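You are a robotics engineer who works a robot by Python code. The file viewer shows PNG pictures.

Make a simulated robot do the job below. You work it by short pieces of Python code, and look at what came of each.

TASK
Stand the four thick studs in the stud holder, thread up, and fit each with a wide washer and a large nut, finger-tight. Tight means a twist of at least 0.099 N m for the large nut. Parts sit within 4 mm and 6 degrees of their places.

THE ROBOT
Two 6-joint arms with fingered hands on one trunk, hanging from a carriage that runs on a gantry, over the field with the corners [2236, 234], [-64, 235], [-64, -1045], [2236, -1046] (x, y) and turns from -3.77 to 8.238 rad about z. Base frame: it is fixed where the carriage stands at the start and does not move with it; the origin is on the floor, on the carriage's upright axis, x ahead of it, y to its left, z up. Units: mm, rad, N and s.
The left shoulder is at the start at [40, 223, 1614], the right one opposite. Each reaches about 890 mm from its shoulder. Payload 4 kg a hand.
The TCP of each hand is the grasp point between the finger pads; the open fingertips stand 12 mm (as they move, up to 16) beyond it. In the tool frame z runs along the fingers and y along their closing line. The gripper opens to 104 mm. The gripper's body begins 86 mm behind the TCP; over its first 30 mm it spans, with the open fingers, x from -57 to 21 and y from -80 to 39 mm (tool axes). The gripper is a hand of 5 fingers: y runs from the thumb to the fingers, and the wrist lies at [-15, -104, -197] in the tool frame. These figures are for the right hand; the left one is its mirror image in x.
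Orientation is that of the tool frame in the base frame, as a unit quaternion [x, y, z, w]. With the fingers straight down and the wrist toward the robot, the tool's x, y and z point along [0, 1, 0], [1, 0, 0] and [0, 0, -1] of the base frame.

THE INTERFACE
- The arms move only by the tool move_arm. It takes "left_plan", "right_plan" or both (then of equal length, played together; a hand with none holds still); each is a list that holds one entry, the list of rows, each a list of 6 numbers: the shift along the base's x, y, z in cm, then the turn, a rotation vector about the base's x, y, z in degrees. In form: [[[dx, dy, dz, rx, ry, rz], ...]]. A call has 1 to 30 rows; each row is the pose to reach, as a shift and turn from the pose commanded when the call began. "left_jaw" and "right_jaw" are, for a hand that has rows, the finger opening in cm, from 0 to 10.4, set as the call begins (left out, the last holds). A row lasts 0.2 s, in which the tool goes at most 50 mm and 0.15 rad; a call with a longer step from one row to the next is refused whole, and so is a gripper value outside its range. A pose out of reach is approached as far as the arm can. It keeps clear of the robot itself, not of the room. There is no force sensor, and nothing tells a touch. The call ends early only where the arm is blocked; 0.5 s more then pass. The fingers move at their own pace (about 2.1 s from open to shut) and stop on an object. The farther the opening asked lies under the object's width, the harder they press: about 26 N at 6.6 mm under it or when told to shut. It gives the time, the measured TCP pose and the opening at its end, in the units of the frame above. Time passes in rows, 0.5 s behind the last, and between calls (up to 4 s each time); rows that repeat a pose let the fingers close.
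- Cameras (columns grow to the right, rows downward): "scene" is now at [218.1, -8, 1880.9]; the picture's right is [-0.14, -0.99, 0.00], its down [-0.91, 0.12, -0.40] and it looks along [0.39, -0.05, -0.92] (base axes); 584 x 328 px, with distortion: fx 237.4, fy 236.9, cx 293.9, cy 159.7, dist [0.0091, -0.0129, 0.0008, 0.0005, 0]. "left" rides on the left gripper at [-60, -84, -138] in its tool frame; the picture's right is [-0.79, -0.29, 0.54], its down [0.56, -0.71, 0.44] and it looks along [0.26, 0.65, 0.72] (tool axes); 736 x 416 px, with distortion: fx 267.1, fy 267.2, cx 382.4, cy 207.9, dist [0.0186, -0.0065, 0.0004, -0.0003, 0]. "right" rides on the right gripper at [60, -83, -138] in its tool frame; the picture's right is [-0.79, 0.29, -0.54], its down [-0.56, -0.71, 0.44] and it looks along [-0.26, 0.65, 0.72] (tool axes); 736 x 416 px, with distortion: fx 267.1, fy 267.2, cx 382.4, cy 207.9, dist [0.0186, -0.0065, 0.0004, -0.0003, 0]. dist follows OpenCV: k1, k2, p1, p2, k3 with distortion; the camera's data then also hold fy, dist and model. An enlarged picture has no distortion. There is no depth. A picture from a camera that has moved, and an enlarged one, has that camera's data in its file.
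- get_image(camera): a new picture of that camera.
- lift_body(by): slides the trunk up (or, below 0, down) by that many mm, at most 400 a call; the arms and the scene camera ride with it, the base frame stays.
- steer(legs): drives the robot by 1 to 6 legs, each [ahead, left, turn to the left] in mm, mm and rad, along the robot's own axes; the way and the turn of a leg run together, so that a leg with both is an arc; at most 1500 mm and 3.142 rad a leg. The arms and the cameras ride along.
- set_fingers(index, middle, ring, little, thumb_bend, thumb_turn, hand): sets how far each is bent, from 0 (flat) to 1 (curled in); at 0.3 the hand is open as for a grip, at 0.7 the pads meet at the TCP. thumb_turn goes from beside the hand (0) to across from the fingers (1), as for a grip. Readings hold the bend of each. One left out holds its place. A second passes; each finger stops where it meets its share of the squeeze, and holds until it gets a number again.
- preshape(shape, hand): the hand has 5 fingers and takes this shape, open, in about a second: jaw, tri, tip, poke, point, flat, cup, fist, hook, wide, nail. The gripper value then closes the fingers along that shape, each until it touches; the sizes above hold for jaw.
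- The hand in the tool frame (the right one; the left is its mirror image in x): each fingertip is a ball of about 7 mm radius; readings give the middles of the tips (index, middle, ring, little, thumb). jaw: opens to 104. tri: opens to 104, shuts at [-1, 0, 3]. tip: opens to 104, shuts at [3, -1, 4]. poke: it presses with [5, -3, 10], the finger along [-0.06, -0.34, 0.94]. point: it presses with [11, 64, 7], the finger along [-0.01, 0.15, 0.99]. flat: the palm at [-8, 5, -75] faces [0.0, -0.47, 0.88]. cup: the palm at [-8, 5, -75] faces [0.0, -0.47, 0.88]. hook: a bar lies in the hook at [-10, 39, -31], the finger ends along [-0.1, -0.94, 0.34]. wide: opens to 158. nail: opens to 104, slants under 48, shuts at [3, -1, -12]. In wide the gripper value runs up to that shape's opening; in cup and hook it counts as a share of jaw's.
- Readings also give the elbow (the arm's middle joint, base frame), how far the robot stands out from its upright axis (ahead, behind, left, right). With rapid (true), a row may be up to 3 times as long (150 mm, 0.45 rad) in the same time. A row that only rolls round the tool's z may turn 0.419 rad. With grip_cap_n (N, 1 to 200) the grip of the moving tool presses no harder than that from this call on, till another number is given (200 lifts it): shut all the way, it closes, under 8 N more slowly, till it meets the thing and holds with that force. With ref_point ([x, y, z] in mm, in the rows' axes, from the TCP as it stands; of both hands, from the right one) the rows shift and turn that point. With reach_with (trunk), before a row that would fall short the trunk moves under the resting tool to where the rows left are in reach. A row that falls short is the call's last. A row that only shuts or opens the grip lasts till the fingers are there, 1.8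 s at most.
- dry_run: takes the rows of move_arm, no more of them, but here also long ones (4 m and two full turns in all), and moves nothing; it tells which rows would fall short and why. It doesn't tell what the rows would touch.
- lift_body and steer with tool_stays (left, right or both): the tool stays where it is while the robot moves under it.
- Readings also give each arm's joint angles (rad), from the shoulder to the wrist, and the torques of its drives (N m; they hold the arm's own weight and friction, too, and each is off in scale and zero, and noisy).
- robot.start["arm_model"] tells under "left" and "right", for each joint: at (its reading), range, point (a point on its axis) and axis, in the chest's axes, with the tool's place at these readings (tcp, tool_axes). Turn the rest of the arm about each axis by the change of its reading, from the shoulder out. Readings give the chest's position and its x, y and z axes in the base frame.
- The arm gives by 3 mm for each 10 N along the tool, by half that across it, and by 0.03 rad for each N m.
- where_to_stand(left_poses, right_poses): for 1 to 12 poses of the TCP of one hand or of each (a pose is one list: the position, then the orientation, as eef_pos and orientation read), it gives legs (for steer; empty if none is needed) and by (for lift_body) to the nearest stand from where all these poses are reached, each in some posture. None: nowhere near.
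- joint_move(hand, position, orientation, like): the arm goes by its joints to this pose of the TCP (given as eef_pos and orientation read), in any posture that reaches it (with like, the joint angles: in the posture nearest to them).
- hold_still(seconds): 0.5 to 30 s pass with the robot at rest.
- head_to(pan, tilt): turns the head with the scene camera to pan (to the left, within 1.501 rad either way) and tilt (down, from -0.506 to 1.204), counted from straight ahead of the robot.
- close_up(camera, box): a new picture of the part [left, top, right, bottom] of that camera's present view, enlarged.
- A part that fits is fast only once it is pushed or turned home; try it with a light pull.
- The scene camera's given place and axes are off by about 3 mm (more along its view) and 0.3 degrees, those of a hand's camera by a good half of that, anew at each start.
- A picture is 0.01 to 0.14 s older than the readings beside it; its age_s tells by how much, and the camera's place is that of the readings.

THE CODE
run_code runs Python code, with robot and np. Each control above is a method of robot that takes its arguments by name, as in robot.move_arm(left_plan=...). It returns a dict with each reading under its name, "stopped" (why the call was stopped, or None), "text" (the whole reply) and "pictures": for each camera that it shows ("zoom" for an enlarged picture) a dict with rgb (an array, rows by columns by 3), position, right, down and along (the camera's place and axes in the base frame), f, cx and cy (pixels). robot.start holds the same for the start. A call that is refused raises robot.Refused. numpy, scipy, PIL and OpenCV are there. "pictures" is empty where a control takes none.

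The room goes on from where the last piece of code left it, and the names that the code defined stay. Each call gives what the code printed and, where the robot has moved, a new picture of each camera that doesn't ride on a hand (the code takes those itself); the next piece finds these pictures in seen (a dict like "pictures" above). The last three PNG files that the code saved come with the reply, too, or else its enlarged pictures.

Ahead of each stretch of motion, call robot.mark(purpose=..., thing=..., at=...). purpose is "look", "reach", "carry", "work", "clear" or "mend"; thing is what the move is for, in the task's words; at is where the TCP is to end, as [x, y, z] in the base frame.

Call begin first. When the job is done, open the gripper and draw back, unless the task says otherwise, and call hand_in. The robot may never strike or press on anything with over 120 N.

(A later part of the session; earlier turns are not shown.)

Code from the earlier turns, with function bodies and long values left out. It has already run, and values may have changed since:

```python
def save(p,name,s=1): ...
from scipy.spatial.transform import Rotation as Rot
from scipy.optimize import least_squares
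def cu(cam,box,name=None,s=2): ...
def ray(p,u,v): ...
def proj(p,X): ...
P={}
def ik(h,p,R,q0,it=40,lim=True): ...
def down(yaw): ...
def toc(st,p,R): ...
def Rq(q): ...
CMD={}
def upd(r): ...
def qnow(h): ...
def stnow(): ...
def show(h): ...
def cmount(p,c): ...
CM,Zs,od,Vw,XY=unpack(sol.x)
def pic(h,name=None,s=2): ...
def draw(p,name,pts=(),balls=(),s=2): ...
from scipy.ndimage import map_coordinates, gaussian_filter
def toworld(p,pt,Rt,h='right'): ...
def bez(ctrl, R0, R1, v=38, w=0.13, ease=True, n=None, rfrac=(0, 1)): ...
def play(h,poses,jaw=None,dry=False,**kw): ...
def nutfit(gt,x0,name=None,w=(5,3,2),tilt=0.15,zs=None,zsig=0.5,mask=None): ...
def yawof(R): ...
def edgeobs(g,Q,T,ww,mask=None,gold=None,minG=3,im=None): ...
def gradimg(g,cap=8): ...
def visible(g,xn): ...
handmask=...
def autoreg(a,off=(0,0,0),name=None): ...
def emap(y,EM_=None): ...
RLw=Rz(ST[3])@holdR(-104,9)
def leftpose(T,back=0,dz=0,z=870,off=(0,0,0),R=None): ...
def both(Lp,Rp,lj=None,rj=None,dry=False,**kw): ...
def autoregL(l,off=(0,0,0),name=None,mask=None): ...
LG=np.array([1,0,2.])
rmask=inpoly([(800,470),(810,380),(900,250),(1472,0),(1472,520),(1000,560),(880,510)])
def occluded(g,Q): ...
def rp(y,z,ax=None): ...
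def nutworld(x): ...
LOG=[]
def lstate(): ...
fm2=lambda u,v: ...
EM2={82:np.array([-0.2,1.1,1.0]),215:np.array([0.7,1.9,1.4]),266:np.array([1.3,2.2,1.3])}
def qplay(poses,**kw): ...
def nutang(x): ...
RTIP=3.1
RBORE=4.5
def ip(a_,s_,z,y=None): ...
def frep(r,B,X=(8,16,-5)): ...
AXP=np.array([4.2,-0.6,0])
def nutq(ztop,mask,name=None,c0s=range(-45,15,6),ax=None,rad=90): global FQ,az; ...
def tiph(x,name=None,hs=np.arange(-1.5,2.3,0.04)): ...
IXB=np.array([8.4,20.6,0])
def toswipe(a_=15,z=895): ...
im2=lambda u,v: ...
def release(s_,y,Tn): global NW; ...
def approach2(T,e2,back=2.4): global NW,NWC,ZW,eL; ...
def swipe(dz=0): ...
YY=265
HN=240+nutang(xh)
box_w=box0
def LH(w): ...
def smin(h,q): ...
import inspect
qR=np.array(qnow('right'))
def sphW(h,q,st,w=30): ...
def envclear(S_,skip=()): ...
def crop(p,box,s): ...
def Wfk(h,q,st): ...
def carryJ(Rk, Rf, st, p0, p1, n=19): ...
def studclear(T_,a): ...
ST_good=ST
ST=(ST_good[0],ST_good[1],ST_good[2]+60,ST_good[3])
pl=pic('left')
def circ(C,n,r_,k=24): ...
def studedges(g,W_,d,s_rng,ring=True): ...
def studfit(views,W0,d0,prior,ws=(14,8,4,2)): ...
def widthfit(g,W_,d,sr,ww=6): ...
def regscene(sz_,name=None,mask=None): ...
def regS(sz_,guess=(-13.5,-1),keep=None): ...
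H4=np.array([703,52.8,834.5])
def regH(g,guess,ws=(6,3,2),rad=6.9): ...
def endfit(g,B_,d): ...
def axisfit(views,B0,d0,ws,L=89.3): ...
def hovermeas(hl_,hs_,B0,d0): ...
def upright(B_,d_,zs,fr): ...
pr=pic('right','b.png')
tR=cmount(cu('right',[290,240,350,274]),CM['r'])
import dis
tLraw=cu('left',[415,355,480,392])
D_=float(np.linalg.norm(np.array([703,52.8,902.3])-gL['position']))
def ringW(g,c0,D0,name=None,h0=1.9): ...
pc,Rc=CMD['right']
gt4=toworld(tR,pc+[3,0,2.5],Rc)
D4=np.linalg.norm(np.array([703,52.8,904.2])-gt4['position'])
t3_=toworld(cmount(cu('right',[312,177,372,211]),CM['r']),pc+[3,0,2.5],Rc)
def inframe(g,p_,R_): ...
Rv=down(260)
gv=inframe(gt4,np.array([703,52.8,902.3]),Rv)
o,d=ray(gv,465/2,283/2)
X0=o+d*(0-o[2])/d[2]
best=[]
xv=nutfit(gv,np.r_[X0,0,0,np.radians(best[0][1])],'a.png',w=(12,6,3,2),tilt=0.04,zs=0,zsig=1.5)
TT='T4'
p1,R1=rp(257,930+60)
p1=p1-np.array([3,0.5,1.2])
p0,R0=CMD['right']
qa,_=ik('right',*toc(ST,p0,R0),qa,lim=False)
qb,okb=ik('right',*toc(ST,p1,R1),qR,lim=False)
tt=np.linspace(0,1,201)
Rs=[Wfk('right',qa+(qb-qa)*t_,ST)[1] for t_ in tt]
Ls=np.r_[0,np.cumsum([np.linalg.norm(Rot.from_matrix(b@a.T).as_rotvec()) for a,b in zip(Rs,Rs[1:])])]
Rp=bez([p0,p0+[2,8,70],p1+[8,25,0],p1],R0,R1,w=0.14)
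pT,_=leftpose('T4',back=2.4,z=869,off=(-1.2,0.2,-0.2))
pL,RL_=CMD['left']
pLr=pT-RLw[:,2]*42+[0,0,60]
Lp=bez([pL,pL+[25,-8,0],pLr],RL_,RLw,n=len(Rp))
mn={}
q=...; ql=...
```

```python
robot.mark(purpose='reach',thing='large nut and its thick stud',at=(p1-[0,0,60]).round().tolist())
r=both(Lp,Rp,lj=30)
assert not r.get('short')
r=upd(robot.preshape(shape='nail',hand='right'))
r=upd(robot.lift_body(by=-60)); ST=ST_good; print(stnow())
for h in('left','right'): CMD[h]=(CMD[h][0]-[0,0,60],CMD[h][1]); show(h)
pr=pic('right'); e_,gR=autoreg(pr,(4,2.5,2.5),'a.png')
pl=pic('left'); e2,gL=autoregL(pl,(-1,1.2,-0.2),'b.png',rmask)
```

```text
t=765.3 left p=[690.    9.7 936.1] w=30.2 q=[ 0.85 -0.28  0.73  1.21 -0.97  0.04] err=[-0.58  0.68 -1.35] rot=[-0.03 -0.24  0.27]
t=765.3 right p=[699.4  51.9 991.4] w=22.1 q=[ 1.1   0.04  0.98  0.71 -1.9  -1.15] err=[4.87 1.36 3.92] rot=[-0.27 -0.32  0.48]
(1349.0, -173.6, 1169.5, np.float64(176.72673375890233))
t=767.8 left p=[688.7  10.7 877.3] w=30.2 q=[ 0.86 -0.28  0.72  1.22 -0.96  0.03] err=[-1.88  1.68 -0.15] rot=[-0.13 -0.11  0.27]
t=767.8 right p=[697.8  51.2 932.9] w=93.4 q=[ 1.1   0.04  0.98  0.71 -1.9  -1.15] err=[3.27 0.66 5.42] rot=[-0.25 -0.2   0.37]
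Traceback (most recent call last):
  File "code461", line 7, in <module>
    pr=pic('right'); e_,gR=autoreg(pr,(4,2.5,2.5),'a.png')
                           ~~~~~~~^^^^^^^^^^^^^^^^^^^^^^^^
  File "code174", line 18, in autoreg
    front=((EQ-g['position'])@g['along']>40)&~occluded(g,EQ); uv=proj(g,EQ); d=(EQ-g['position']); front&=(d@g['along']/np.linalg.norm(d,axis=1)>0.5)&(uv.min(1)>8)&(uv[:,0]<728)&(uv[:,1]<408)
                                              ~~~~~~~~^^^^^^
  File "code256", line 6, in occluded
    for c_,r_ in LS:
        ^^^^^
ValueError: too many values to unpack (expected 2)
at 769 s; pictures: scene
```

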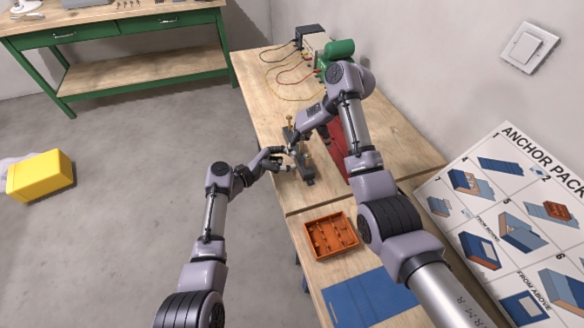

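```python
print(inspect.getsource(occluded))
import types,builtins
def gl_(f,seen_):
    out=set(); stack=[f.__code__]
    while stack:
        c=stack.pop()
        for i in dis.get_instructions(c):
            if i.opname=='LOAD_GLOBAL' and i.argval in globals(): out.add(i.argval)
        stack+=[k for k in c.co_consts if isinstance(k,types.CodeType)]
    for n in list(out):
        if isinstance(globals()[n],types.FunctionType) and n not in seen_ and globals()[n].__module__==f.__module__: seen_.add(n); out|=gl_(globals()[n],seen_)
    return out
S__=set(); allg=set()
for f_ in (autoreg,autoregL,nutq,tiph,approach2,swipe,release,frep,ip,ringfit2,rmask,handmask): allg|=gl_(f_,S__)
for n in sorted(allg):
    v_=globals()[n]
    if not callable(v_) and not isinstance(v_,types.ModuleType): print(n,type(v_).__name__,getattr(v_,'shape',None),str(v_)[:70].replace('\n',' '))
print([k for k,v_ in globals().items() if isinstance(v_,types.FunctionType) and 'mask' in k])
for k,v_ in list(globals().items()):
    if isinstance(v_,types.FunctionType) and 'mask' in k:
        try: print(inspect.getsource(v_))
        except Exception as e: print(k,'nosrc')
```

```text
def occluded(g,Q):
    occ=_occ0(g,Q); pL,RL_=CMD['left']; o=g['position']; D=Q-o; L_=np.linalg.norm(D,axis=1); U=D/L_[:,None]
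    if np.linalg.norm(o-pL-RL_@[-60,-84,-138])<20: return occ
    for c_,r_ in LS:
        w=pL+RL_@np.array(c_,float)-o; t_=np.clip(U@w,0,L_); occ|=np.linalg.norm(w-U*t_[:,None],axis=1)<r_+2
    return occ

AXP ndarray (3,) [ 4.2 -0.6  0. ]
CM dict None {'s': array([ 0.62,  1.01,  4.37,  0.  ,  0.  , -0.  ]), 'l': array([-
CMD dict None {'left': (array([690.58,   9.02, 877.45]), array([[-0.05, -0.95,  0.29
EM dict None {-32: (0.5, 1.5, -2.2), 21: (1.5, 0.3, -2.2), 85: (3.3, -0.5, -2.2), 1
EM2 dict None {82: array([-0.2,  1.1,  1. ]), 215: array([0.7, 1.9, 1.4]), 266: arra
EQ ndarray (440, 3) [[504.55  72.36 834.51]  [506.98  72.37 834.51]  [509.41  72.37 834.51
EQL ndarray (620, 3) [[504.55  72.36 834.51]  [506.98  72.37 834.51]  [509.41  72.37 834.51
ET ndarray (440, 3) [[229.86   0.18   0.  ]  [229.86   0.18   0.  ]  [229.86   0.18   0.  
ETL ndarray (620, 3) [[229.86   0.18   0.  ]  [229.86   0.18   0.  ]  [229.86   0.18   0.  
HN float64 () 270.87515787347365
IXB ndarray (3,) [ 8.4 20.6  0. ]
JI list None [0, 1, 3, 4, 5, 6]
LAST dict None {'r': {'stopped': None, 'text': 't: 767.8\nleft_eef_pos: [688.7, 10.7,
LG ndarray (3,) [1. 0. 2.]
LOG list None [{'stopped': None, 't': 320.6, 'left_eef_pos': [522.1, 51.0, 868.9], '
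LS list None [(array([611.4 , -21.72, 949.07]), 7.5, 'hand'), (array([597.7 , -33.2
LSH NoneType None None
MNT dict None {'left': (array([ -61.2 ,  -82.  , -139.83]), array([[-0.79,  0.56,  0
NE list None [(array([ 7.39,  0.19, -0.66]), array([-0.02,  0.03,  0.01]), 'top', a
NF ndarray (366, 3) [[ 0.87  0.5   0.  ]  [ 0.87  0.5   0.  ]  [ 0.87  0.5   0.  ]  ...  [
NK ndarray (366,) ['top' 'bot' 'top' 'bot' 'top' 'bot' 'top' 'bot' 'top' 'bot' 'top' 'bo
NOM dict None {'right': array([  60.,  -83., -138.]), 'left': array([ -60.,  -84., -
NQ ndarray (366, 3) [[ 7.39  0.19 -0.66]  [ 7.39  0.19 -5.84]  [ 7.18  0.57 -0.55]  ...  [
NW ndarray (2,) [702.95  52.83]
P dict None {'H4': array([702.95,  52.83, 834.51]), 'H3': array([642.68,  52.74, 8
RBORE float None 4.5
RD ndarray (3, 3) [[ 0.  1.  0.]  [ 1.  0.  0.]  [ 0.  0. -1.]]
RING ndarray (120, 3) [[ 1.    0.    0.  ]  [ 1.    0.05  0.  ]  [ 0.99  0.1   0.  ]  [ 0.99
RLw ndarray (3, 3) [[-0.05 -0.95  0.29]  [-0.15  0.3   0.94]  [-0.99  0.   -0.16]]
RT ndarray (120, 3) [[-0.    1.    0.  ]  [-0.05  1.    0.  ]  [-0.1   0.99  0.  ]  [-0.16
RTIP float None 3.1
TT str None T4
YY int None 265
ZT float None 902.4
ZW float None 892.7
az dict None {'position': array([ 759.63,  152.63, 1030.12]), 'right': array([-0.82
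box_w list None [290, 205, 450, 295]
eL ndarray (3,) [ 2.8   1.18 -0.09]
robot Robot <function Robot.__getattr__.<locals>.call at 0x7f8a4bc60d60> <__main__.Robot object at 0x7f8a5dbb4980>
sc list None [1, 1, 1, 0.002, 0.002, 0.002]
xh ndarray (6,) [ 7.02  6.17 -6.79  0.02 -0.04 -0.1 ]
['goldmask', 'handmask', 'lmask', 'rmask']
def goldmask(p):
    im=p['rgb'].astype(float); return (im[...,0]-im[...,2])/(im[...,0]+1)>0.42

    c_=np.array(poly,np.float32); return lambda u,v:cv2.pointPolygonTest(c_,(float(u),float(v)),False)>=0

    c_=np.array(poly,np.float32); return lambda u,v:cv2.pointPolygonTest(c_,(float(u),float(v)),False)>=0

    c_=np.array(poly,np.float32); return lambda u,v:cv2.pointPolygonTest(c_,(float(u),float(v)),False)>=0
at 769 s; pictures: none, as the robot has not moved
```

```python
LS=LH(30)
e_,gR=autoreg(pr,(4,2.5,2.5),'a.png')
pl=pic('left'); e2,gL=autoregL(pl,(-1,1.2,-0.2),'b.png',rmask)
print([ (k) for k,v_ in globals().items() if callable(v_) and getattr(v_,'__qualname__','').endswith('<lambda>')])
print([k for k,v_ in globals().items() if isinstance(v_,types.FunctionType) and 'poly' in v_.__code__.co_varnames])
```

```text
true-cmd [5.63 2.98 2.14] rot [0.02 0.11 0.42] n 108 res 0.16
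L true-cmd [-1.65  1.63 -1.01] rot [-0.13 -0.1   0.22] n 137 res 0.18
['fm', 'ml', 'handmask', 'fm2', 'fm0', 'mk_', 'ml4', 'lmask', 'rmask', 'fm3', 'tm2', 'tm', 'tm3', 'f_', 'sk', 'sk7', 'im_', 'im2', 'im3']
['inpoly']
at 771 s; pictures: a.png, b.png
```

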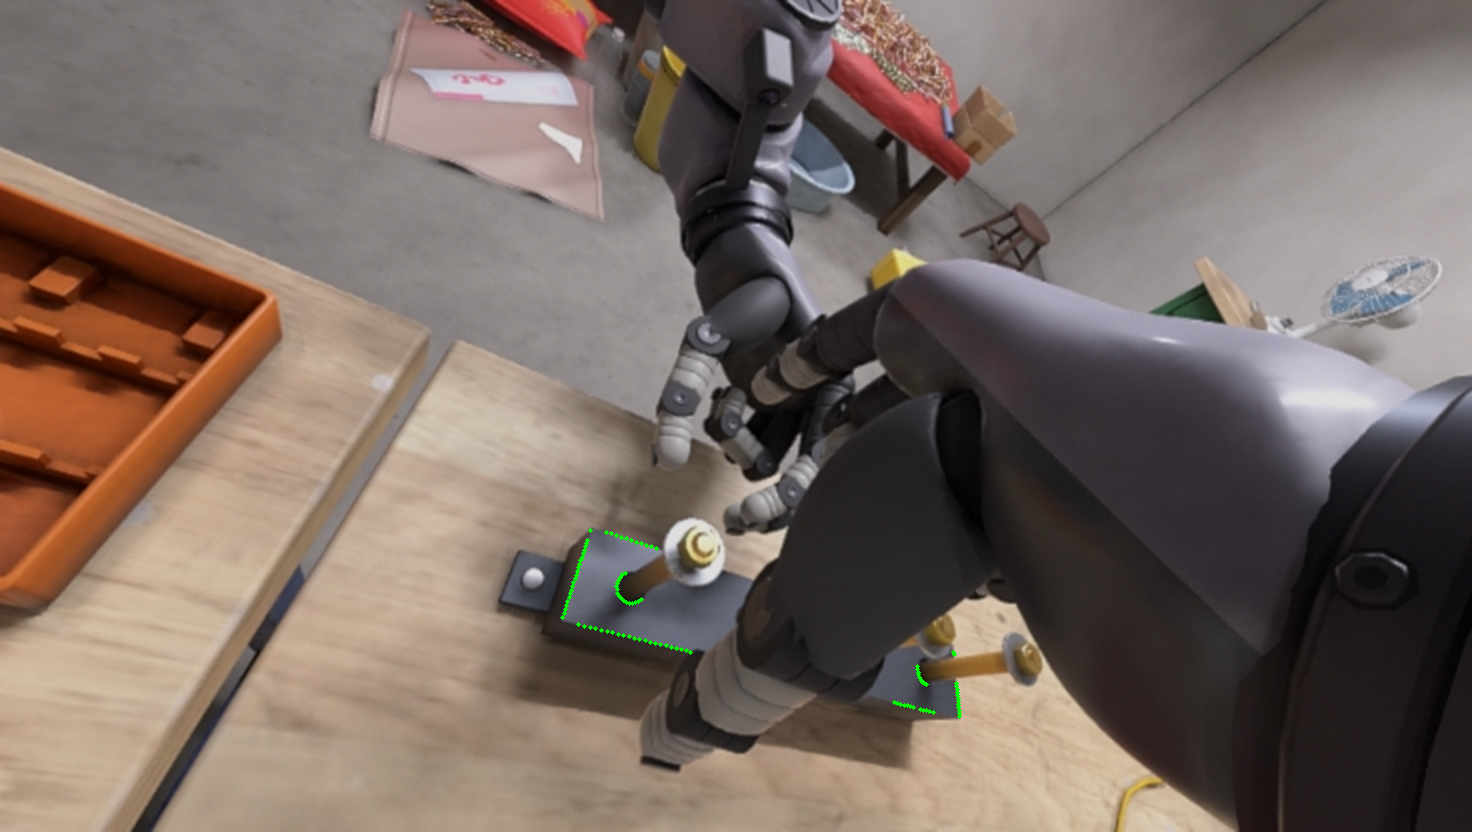

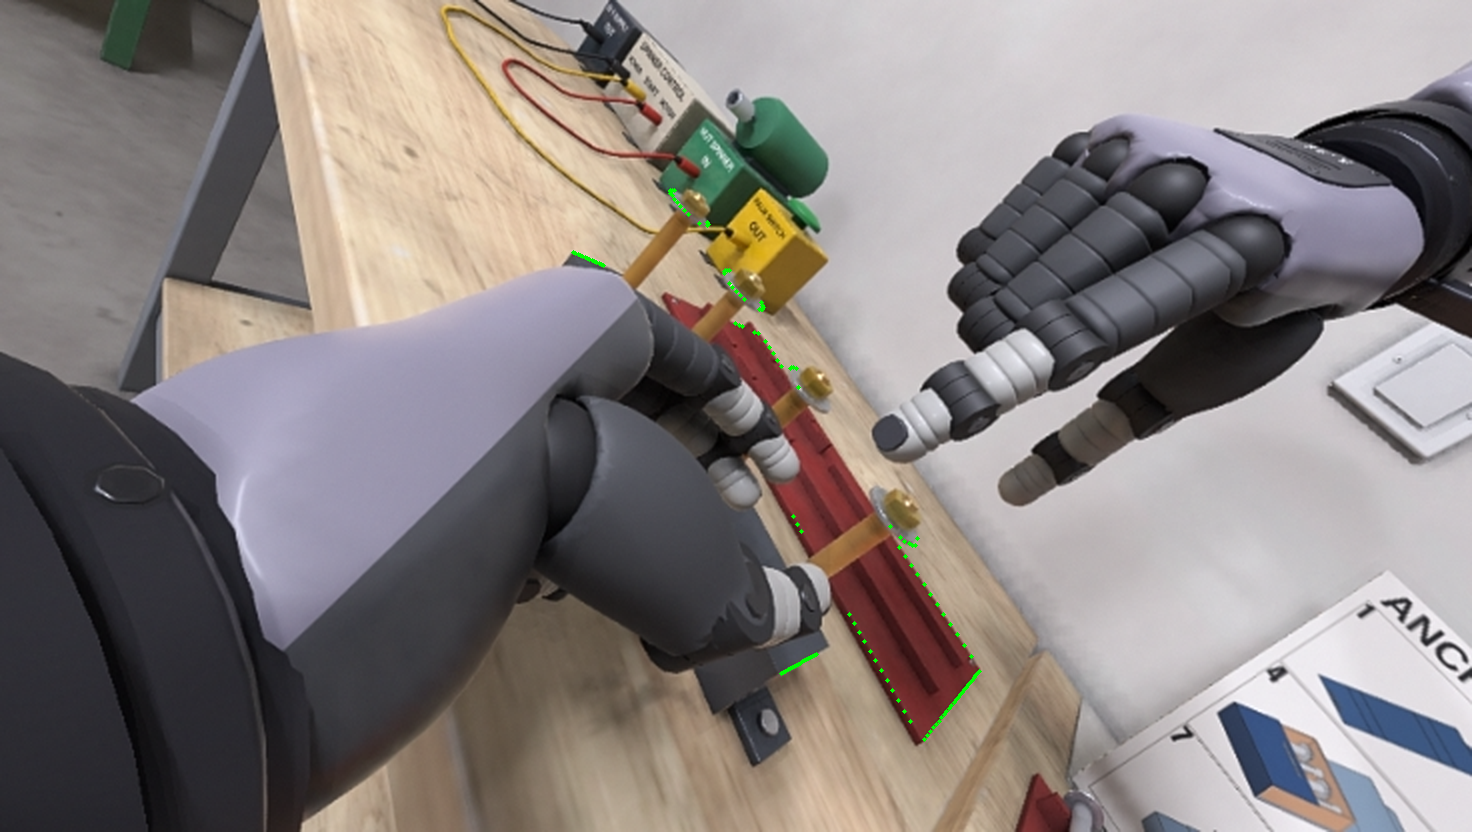

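```python
for l_ in LOG:
    if isinstance(l_,dict) and 585<l_.get('t',0)<746 and l_.get('right_shape')=='nail':
        p_=np.array(l_['right_eef_pos']); y_=yawof(Rq(l_['right_orientation']))%360
        if (l_['right_gripper_width']>20): print(l_['t'],p_,round(y_),'w',l_['right_gripper_width'],l_['right_fingertips'][0],'L',l_['left_eef_pos'],l_['left_gripper_width'],l_['chest position'][2])
```

```text
590.0 [639.2  52.6 896.7] 254 w 22.0 [7.5, 16.4, -12.6] L [638.9, 47.6, 870.4] 5.2 1172.3
596.8 [639.8  56.9 894.5] 253 w 21.9 [7.2, 16.6, -12.6] L [638.8, 47.3, 870.3] 4.8 1172.3
603.2 [639.7  54.6 894.4] 253 w 21.1 [6.7, 16.9, -10.4] L [638.8, 47.4, 870.2] 3.8 1172.3
609.7 [638.7  61.1 898.9] 259 w 28.6 [8.1, 20.6, -13.1] L [638.9, 47.5, 870.1] 4.5 1172.3
612.6 [632.2  75.8 894.3] 259 w 43.2 [8.7, 28.3, -10.5] L [639.3, 43.7, 870.2] 5.5 1173.2
616.2 [633.8  77.4 893.2] 247 w 37.7 [8.3, 28.1, -10.2] L [639.8, 44.4, 870.1] 5.2 1171.4
618.9 [638.2  54.  928.2] 246 w 28.7 [7.5, 20.5, -11.4] L [631.3, 17.8, 875.5] 35.3 1172.1
620.4 [697.   52.9 929.1] 246 w 28.7 [7.5, 20.5, -11.4] L [689.6, 17.7, 876.5] 35.3 1171.9
621.9 [698.4  53.2 899. ] 228 w 23.7 [7.9, 17.7, -11.6] L [700.9, 49.1, 871.5] 26.8 1172.8
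624.8 [698.4  53.1 898.9] 228 w 23.7 [7.9, 17.7, -11.6] L [700.9, 49.5, 871.4] 4.7 1172.8
631.1 [697.1  49.3 897.1] 264 w 24.6 [8.0, 18.1, -11.1] L [700.9, 49.6, 871.4] 4.7 1172.8
637.8 [698.4  50.  895.6] 265 w 25.2 [7.7, 19.2, -12.2] L [701.3, 49.5, 870.6] 4.0 1172.8
644.8 [699.2  50.4 896.2] 264 w 25.5 [8.1, 19.7, -11.5] L [701.2, 49.8, 870.6] 4.3 1172.8
651.6 [698.4  49.7 896.2] 262 w 25.4 [8.1, 18.3, -12.1] L [701.9, 51.6, 871.0] 4.4 1171.6
658.6 [697.2  47.3 896.7] 266 w 23.3 [8.2, 17.5, -11.9] L [702.1, 52.3, 871.1] 4.5 1171.6
665.0 [698.1  48.7 895.9] 262 w 23.5 [8.1, 17.6, -10.8] L [701.8, 52.2, 871.2] 3.3 1171.6
671.8 [698.9  47.3 896.1] 265 w 24.2 [8.0, 18.6, -11.7] L [701.3, 51.0, 870.9] 3.9 1171.6
678.9 [697.5  47.5 895.7] 254 w 22.9 [6.5, 17.0, -12.1] L [703.0, 51.8, 871.7] 2.8 1171.6
685.8 [696.4  48.3 894.9] 254 w 21.2 [6.6, 17.4, -11.7] L [703.3, 51.5, 871.9] 2.4 1172.1
692.1 [696.8  47.8 894.3] 252 w 22.3 [7.0, 16.9, -12.3] L [702.7, 51.7, 872.2] 2.6 1172.1
698.3 [697.   47.3 894.7] 252 w 22.4 [7.0, 17.1, -13.1] L [703.3, 53.1, 872.0] 3.7 1172.1
706.0 [701.9  60.4 896.7] 234 w 28.8 [8.8, 20.2, -11.9] L [701.5, 46.6, 870.4] 17.2 1172.9
708.5 [700.5  59.1 897.7] 234 w 28.8 [8.8, 20.2, -11.9] L [700.3, 48.7, 870.7] 1.7 1171.6
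711.3 [703.4  78.3 897. ] 239 w 43.7 [8.7, 28.6, -10.0] L [697.3, 43.4, 869.7] 1.8 1171.0
715.2 [708.4  97.9 892.1] 226 w 22.0 [7.0, 7.7, -18.0] L [697.2, 43.4, 869.1] 3.5 1170.7
717.3 [692.7  56.  897.9] 270 w 26.7 [7.8, 19.7, -12.2] L [697.4, 43.2, 869.0] 2.5 1170.7
719.6 [692.   77.4 896.4] 270 w 44.9 [9.4, 30.6, -8.4] L [697.5, 43.1, 869.1] 2.2 1172.5
728.1 [691.2  96.7 890.9] 258 w 24.9 [7.4, 16.6, -13.1] L [698.0, 44.3, 869.3] 2.7 1170.0
730.4 [697.5  61.4 896.5] 265 w 28.2 [7.7, 20.2, -11.4] L [698.1, 44.3, 869.2] 2.7 1170.0
732.8 [685.7  80.2 895.8] 261 w 44.9 [7.9, 26.9, -9.0] L [697.7, 42.4, 869.5] 2.0 1171.5
742.7 [688.7  66.5 893.2] 259 w 31.5 [7.9, 18.2, -14.7] L [690.8, 13.1, 877.2] 43.4 1171.0
744.7 [687.1  64.1 925.8] 260 w 38.7 [7.4, 25.6, -11.8] L [680.6, -14.4, 880.8] 43.4 1171.0
at 771 s; pictures: none, as the robot has not moved
```

```python
CMD['right']=(CMD['right'][0]+e_-emap(257,EM2),CMD['right'][1]); show('right')
nomask=lambda u,v:False
xh=nutq(902.4,nomask,'a.png',rad=60)
print(e2,leftpose('T4',back=2.4,z=869,off=np.array(e2)+[-0.2,-1.0,0.0])[0])
```

```text
t=767.8 right p=[697.8  51.2 932.9] w=93.4 q=[ 1.1   0.04  0.98  0.71 -1.9  -1.15] err=[-1.16 -0.17  4.59] rot=[-0.25 -0.2   0.37]
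  y 257 nut [ 2.9  0.9 29. ] tilt [ 0.2 -0.4] corner -17.3 n 135 res 0.16 d -0.8 NW [702.8  51.9] ang 34.3
[-1.65  1.63 -1.01] [703.56  48.2  871.68]
at 773 s; pictures: a.png
```

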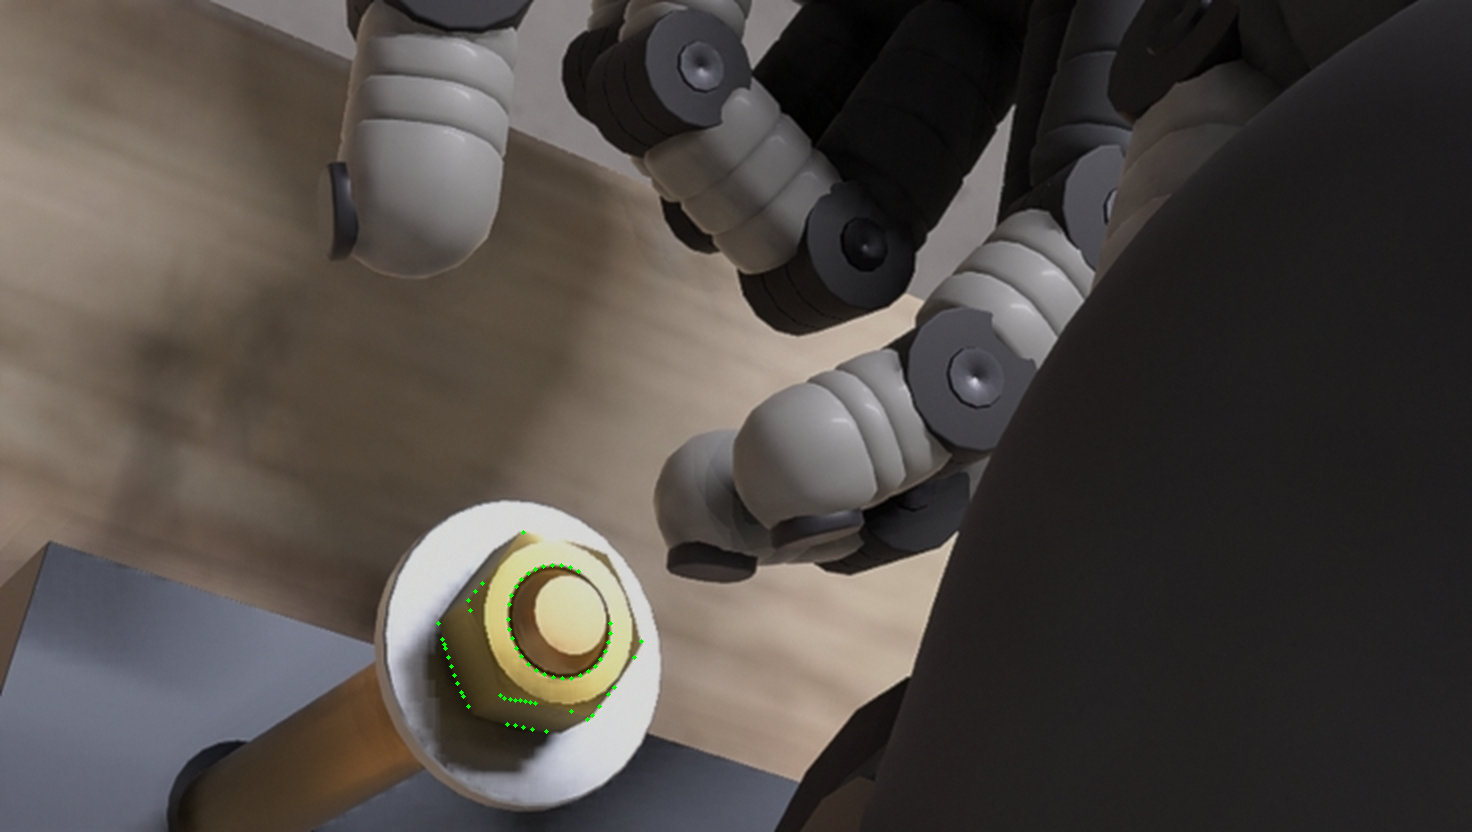

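```python
eL=np.array(e2)+[-0.2,-1.0,0.0]; pL,RL_=CMD['left']; pT,_=leftpose('T4',back=2.4,z=869,off=eL)
NW=nutworld(xh)+[0.6,0]; ZW=896.4; p0,R0=CMD['right']; y0=yawof(R0)%360; y1=y0+(-18-np.degrees(xh[5])); print(y1)
p1,R1=rp(y1,ZW); fr_=[0.02,0.07,0.16,0.3,0.48,0.68,0.86,0.97,1.0]; fl_=[0.06,0.2,0.38,0.56,0.72,0.85,0.94,0.99,1.0]
Lp=[(pL+(pT-pL)*f_,RL_) for f_ in fl_]; Rp=[(p0+(p1-p0)*np.array([min(1,3*f_),min(1,3*f_),f_]),down(y0+(y1-y0)*f_)) for f_ in fr_]
dr=both(Lp,Rp,dry=True); print(dr); assert dr.startswith('every row')
robot.mark(purpose='reach',thing='large nut and its thick stud',at=p1.round().tolist())
r=both(Lp,Rp,rj=25,lj=26); print(r['right_fingertips'][0],r['right_fingertips'][4])
xh=nutq(902.4,im2,'a.png',rad=60)
pl=pic('left'); ul,vl=proj(toworld(pl,CMD['left'][0]+eL,CMD['left'][1],'left'),[703,52.8,888])[0]; cu('left',[ul-80,vl-45,ul+80,vl+45],'b.png',2)
```

```text
256.3411921486217
every row is in reach
t=777.4 left p=[702.3  48.5 871.3] w=24.3 q=[ 0.87 -0.34  0.65  1.21 -0.9  -0.01] err=[-1.26  0.3  -0.38] rot=[-0.13 -0.22  0.29]
t=777.4 right p=[696.9  52.1 899.3] w=24.6 q=[ 1.06  0.04  0.94  0.69 -1.83 -1.19] err=[-1.1   1.89  4.22] rot=[-0.37 -0.19  0.69]
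[7.1, 16.8, -11.7] [-0.5, -20.7, -14.2]
  y 256 nut [ 4.1 -0.1 -4.5] tilt [0.6 0.1] corner -17.7 n 208 res 0.18 d 0.6 NW [703.2  51.5] ang 34.0
at 777 s; pictures: scene, a.png, b.png
```

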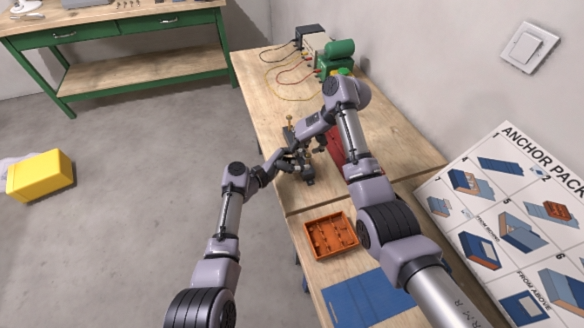

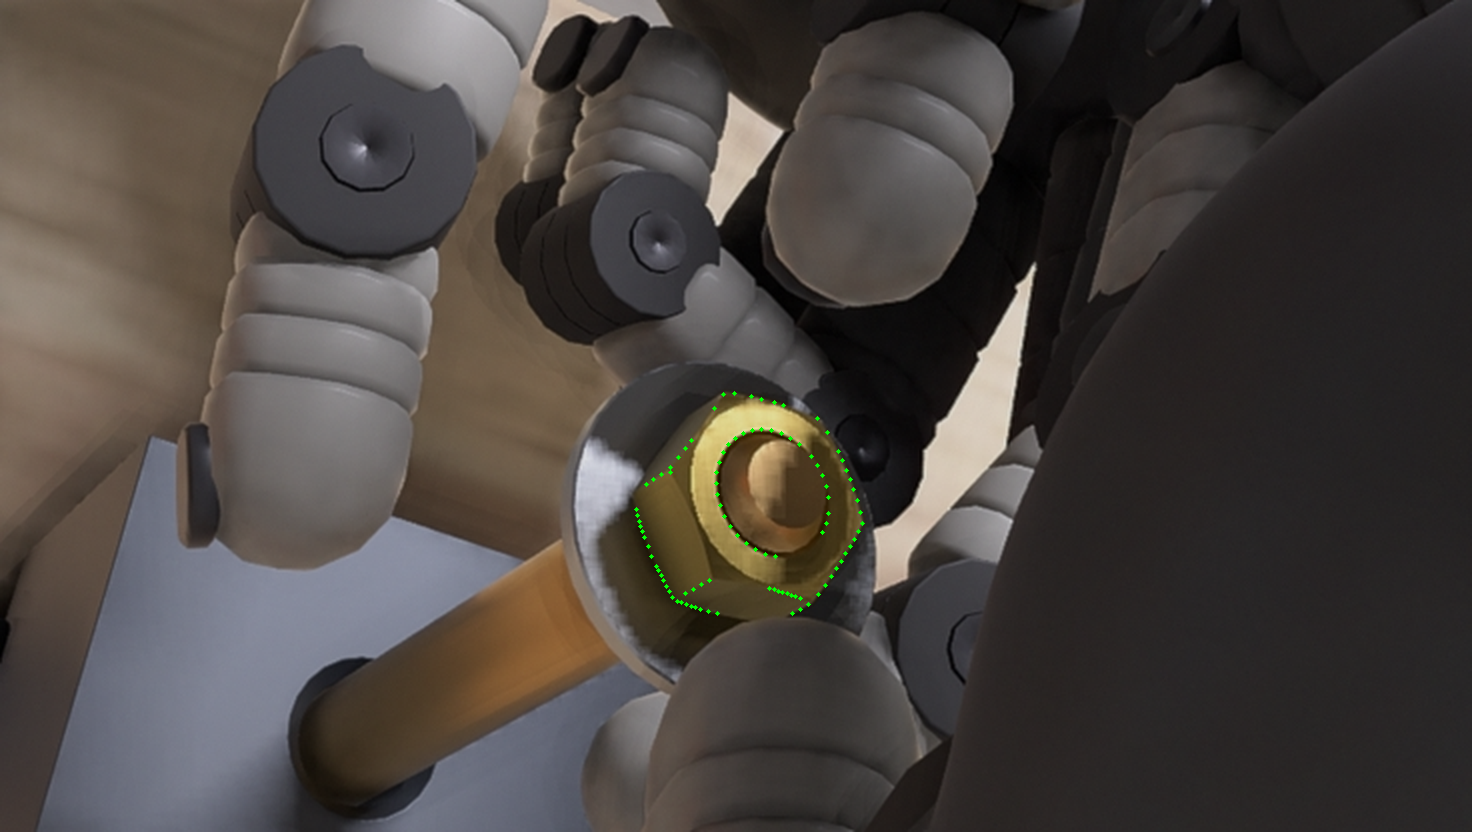

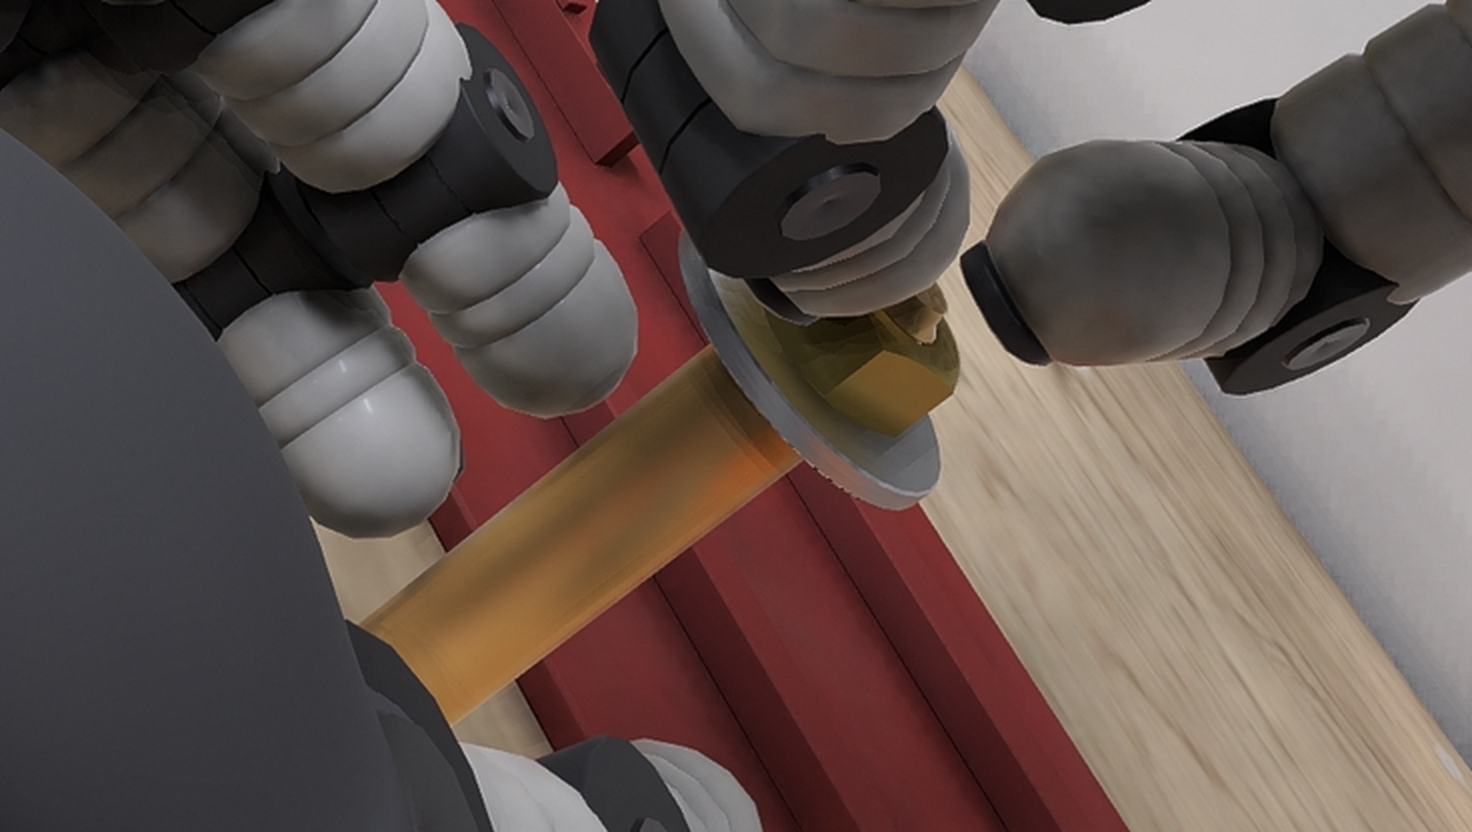

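```python
fs_=[(k,v_) for k,v_ in globals().items() if isinstance(v_,types.FunctionType) and v_.__code__.co_filename.startswith('code')]
fs_.sort(key=lambda kv:int(kv[1].__code__.co_filename[4:]))
print([(k,v_.__code__.co_filename) for k,v_ in fs_ if int(v_.__code__.co_filename[4:])>255])
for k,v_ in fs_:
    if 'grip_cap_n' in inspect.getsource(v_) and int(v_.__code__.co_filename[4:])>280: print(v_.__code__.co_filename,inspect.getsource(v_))
```

```text
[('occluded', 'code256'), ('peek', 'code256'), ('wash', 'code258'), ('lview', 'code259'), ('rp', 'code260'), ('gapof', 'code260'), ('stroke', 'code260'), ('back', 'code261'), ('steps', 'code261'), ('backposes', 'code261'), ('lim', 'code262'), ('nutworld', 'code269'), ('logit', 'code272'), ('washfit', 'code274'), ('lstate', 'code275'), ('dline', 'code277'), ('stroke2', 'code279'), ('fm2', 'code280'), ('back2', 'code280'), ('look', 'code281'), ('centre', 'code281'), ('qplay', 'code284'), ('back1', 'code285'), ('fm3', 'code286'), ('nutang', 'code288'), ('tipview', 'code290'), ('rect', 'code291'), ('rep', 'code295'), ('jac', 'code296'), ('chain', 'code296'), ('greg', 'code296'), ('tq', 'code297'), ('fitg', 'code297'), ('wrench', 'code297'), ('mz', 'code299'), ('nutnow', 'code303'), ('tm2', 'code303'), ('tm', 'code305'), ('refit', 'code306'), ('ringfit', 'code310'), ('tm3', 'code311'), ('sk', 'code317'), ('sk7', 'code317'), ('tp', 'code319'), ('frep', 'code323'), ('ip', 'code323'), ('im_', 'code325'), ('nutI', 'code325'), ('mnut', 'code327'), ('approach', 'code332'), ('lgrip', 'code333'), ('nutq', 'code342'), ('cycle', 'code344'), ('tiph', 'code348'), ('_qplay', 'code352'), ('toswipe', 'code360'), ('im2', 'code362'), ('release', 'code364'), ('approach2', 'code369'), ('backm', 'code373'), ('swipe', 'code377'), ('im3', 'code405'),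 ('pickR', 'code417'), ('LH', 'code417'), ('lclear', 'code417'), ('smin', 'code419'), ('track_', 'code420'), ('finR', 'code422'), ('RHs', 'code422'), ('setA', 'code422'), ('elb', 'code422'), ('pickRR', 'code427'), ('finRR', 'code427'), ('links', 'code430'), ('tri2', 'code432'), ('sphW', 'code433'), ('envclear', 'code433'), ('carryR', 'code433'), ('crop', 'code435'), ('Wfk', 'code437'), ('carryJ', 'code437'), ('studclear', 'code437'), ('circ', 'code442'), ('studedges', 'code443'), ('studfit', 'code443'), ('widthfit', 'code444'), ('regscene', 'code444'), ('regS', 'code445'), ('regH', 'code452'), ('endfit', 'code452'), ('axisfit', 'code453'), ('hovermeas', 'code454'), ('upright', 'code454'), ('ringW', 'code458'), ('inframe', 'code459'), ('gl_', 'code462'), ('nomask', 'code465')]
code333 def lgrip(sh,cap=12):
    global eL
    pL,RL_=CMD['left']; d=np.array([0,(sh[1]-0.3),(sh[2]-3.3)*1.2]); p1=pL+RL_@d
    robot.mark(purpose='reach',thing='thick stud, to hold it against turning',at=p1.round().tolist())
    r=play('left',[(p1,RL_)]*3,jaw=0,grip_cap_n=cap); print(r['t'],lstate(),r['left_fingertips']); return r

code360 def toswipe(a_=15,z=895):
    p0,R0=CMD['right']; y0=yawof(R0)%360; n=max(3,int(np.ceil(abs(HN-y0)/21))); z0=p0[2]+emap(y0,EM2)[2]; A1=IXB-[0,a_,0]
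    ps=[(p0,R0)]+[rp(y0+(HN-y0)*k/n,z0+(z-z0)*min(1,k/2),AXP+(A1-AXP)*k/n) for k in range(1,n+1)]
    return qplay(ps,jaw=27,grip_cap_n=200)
at 777 s; pictures: none, as the robot has not moved
```

```python
print({k:globals()[k] for k in('CAP','JAW','WP','SQ') if k in globals()})
for l_ in LOG:
    if isinstance(l_,dict) and 600<l_.get('t',0)<700 and l_.get('right_shape')=='nail' and l_['right_gripper_width']<=20:
        print(l_['t'],l_['right_eef_pos'],round(yawof(Rq(l_['right_orientation']))%360),l_['right_gripper_width'],l_['right_fingertips'][0],l_['right_fingertips'][4])
```

```text
{'WP': array([ 3.5, -0.3,  0. ]), 'SQ': array([[[0., 0., 0., 0., 0., 0.],
        [0., 0., 0., 0., 0., 0.],
        [0., 0., 0., 0., 0., 0.],
        ...,
        [0., 0., 0., 0., 0., 0.],
        [0., 0., 0., 0., 0., 0.],
        [0., 0., 0., 0., 0., 0.]],

       [[0., 0., 0., 0., 0., 0.],
        [0., 0., 0., 0., 0., 0.],
        [0., 0., 0., 0., 0., 0.],
        ...,
        [0., 0., 0., 0., 0., 0.],
        [0., 0., 0., 0., 0., 0.],
        [0., 0., 0., 0., 0., 0.]],

       [[0., 0., 0., 0., 0., 0.],
        [0., 0., 0., 0., 0., 0.],
        [0., 0., 0., 0., 0., 0.],
        ...,
        [0., 0., 0., 0., 0., 0.],
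        [0., 0., 0., 0., 0., 0.],
        [0., 0., 0., 0., 0., 0.]],

       ...,

       [[0., 0., 0., 0., 0., 0.],
        [0., 0., 0., 0., 0., 0.],
        [0., 0., 0., 0., 0., 0.],
        ...,
        [0., 0., 0., 0., 0., 0.],
        [0., 0., 0., 0., 0., 0.],
        [0., 0., 0., 0., 0., 0.]],

       [[0., 0., 0., 0., 0., 0.],
        [0., 0., 0., 0., 0., 0.],
        [0., 0., 0., 0., 0., 0.],
        ...,
        [0., 0., 0., 0., 0., 0.],
        [0., 0., 0., 0., 0., 0.],
        [0., 0., 0., 0., 0., 0.]],

       [[0., 0., 0., 0., 0., 0.],
        [0., 0., 0., 0., 0., 0.],
        [0., 0., 0., 0., 0., 0.],
        ...,
        [0., 0., 0., 0., 0., 0.],
        [0., 0., 0., 0., 0., 0.],
        [0., 0., 0., 0., 0., 0.]]], shape=(53, 91, 6))}
606.7 [642.6, 58.3, 897.1] 173 5.9 [6.9, 9.8, -10.8] [-1.3, -11.5, -12.9]
627.7 [709.1, 51.8, 898.2] 80 8.2 [6.8, 8.4, -12.3] [0.6, -12.8, -14.2]
634.2 [708.6, 52.1, 897.2] 80 7.6 [6.8, 9.4, -12.2] [-0.1, -13.2, -13.0]
641.1 [709.4, 51.0, 896.4] 80 8.2 [7.0, 9.0, -12.2] [0.4, -12.9, -14.0]
648.2 [707.6, 49.8, 895.7] 80 7.8 [7.2, 9.1, -12.2] [-0.6, -13.4, -14.1]
654.9 [705.6, 48.9, 895.9] 80 7.7 [7.0, 9.3, -12.2] [0.2, -13.2, -13.9]
661.9 [707.0, 48.8, 895.8] 79 7.5 [6.1, 8.6, -12.2] [0.0, -12.4, -13.5]
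668.1 [706.1, 49.8, 897.0] 80 6.3 [7.6, 9.1, -10.5] [-0.1, -12.3, -13.9]
675.1 [704.9, 51.0, 896.7] 80 7.9 [7.7, 9.1, -11.1] [1.0, -12.9, -13.4]
682.2 [705.1, 50.7, 896.9] 80 7.2 [7.5, 9.2, -11.2] [0.7, -13.1, -13.9]
689.0 [704.7, 49.0, 896.3] 80 7.3 [7.3, 10.6, -11.7] [0.0, -12.3, -12.7]
695.2 [704.3, 47.7, 896.0] 79 7.3 [6.9, 10.4, -11.0] [0.9, -13.6, -14.7]
at 777 s; pictures: none, as the robot has not moved
```

```python
ax=np.r_[xh[:2],0]; NW=nutworld(ax); y0=yawof(CMD['right'][1])%360
robot.mark(purpose='work',thing='large nut',at=rp(y0-17,894.2,ax)[0].round().tolist())
r=qplay([rp(y0,895,ax),rp(y0,894.2,ax),rp(y0,894.2,ax),rp(y0,894.2,ax),rp(y0-7,894.2,ax),rp(y0-14,894.2,ax),rp(y0-17,894.2,ax)],jaw=0,grip_cap_n=9); show('right'); print(r['right_fingertips'][0],r['right_fingertips'][4])
xg=nutq(902.4,fm2,'a.png',rad=60)
pl=pic('left'); e2,gL=autoregL(pl,eL,None,rmask); pL,RL_=CMD['left']; print('shank in left tool',RL_.T@(np.r_[P['T4'][:2],869]-pL-e2))
cu('left',[ul-80,vl-45,ul+80,vl+45],'b.png',2)
```

```text
t=779.3 right p=[697.2  52.6 898.3] w=5.6 q=[ 0.93  0.03  1.19  0.61 -1.76 -0.89] err=[-1.42  1.17  5.45] rot=[-0.5  -0.1   0.64]
[7.1, 6.5, -11.7] [0.4, -15.8, -12.5]
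  y 239 nut [ 4.1 -1.6 -5. ] tilt [ 1.1 -1. ] corner -9.8 n 132 res 0.24 d 1.0 NW [703.9  52.8] ang 9.1
L true-cmd [-2.15  1.52 -1.45] rot [-0.05 -0.09  0.12] n 146 res 0.15
shank in left tool [ 0.68 -0.55  3.58]
at 779 s; pictures: scene, a.png, b.png
```

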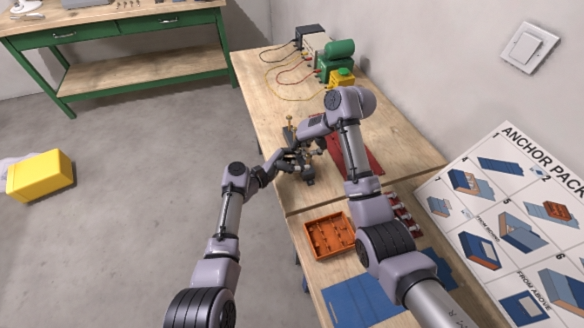

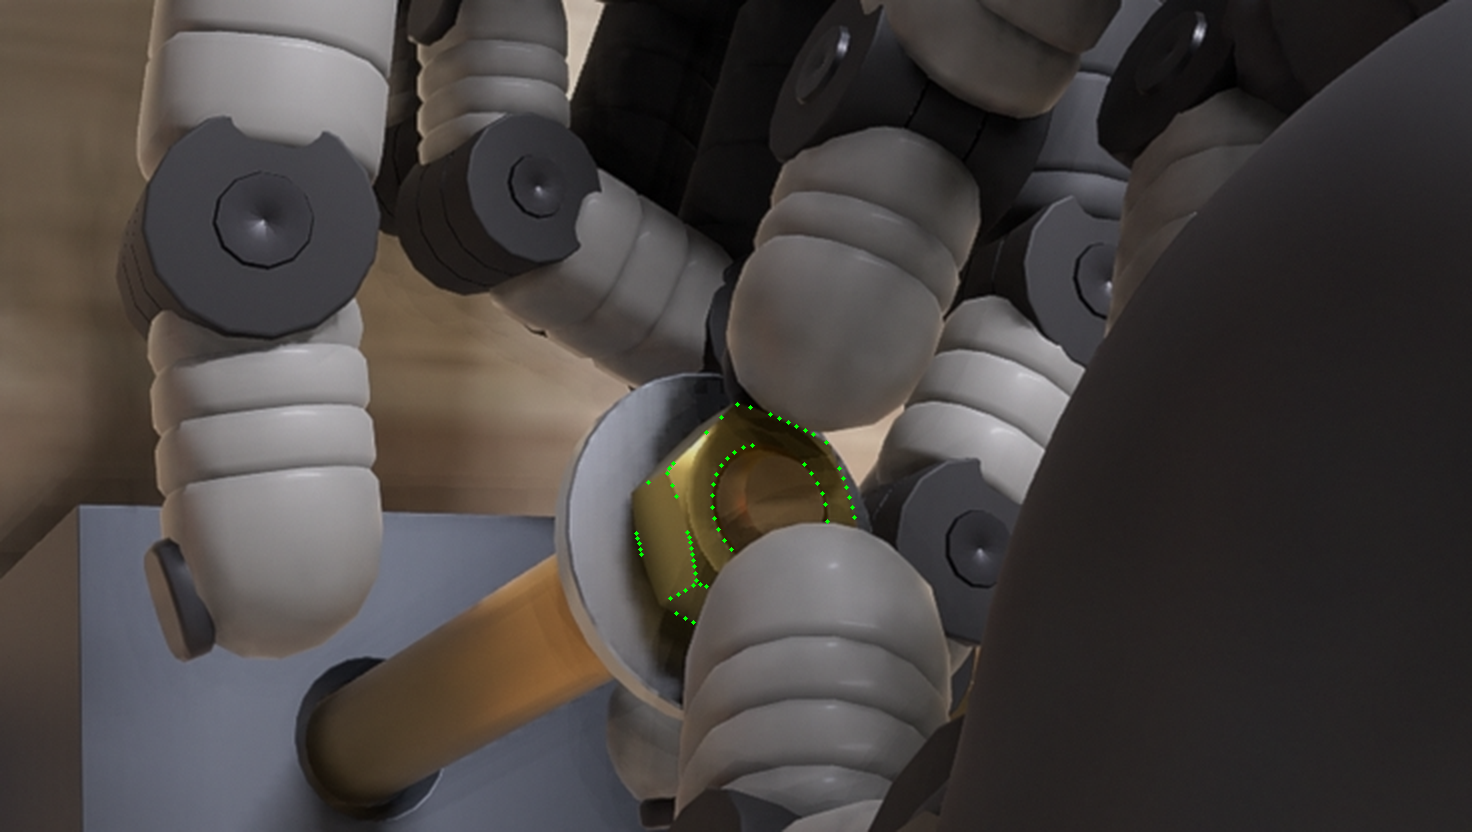

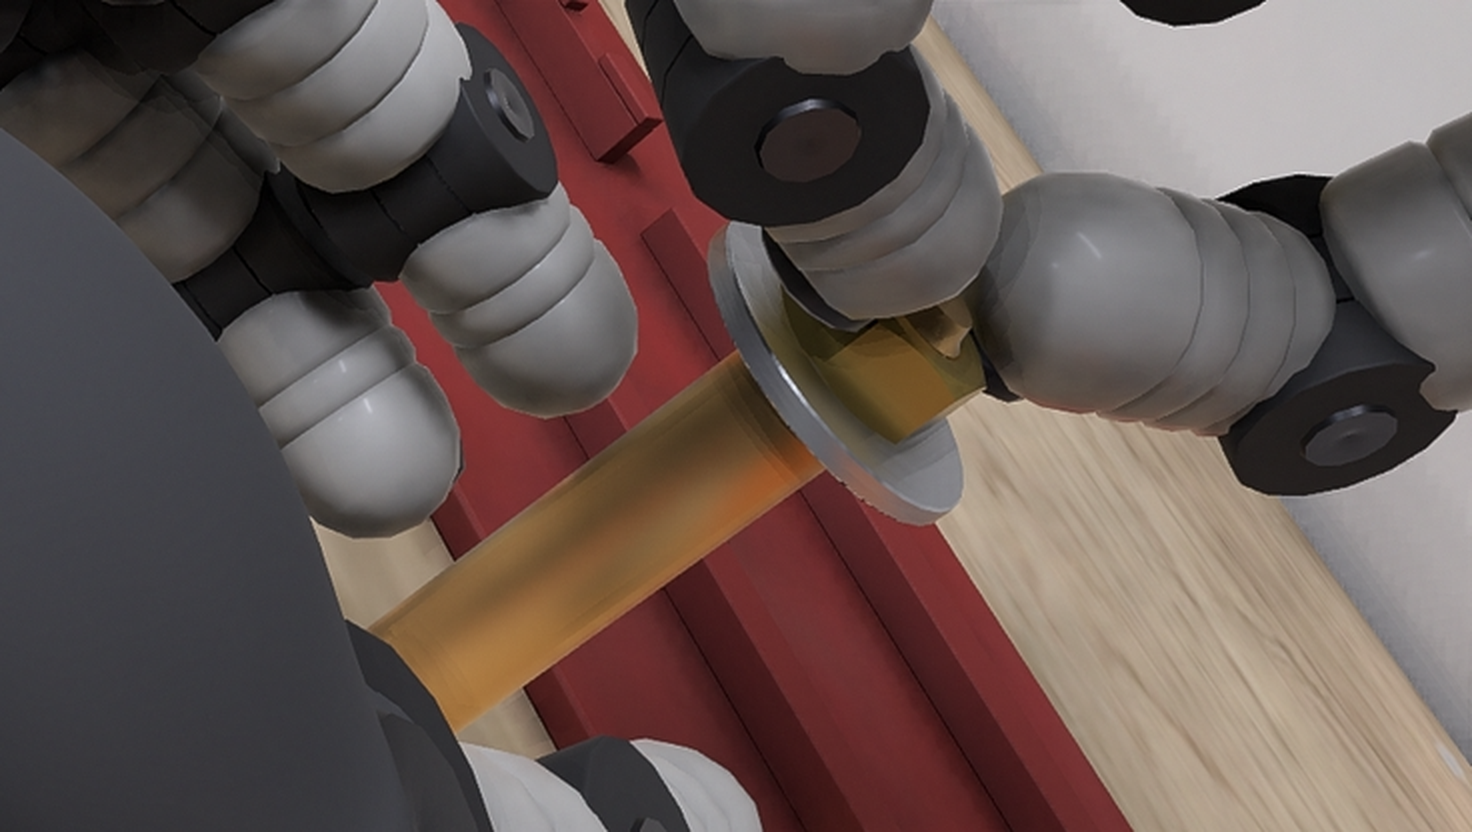

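```python
pL,RL_=CMD['left']; pL1=pL+RL_@np.array([0,-0.4,1.6]); eL=np.array(e2)
robot.mark(purpose='reach',thing='thick stud, to hold it against turning',at=pL1.round().tolist())
r=play('left',[(pL1,RL_)]*3,jaw=0,grip_cap_n=13); print(r['t'],lstate(),r['left_fingertips'])
xg=nutq(902.4,fm2,None,rad=40); NW=nutworld(xg); HN=240+nutang(xg); print(HN)
assert 243<HN<266 and r['left_gripper_width']>3
robot.mark(purpose='work',thing='large nut',at=ip(-20,8,889,HN-4)[0].round().tolist())
r=toswipe(15,894.5); B1=r; show('right'); print(lstate(),r['right_fingertips'][0],r['left_fingertips'])
xh=nutq(902.4,im2,'a.png',ax=(7,6),rad=60)
cu('left',[ul-80,vl-45,ul+80,vl+45],'b.png',2)
```

```text
t=780.4 left p=[704.7  51.7 870.9] w=2.1 q=[ 0.87 -0.34  0.66  1.2  -0.9  -0.01] err=[ 0.29  2.11 -0.53] rot=[-0.13 -0.22  0.29]
780.4 (array([ 0.3,  2.1, -0.5]), 2.1) [[-7.5, 12.3, 5.2], [10.3, 13.0, 4.2], [26.5, -7.5, -54.2], [41.7, -9.5, -62.2], [0.4, -9.2, 4.1]]
  y 239 nut [ 4.  -1.6 -4.9] tilt [ 0.9 -1.1] corner -9.6 n 133 res 0.23 d 0.9 NW [703.9  52.8] ang 8.9
248.92616177484086
Traceback (most recent call last):
  File "code470", line 5, in <module>
    assert 243<HN<266 and r['left_gripper_width']>3
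           ^^^^^^^^^^^^^^^^^^^^^^^^^^^^^^^^^^^^^^^^
AssertionError
at 780 s; pictures: scene, 1642_zoom.png
```

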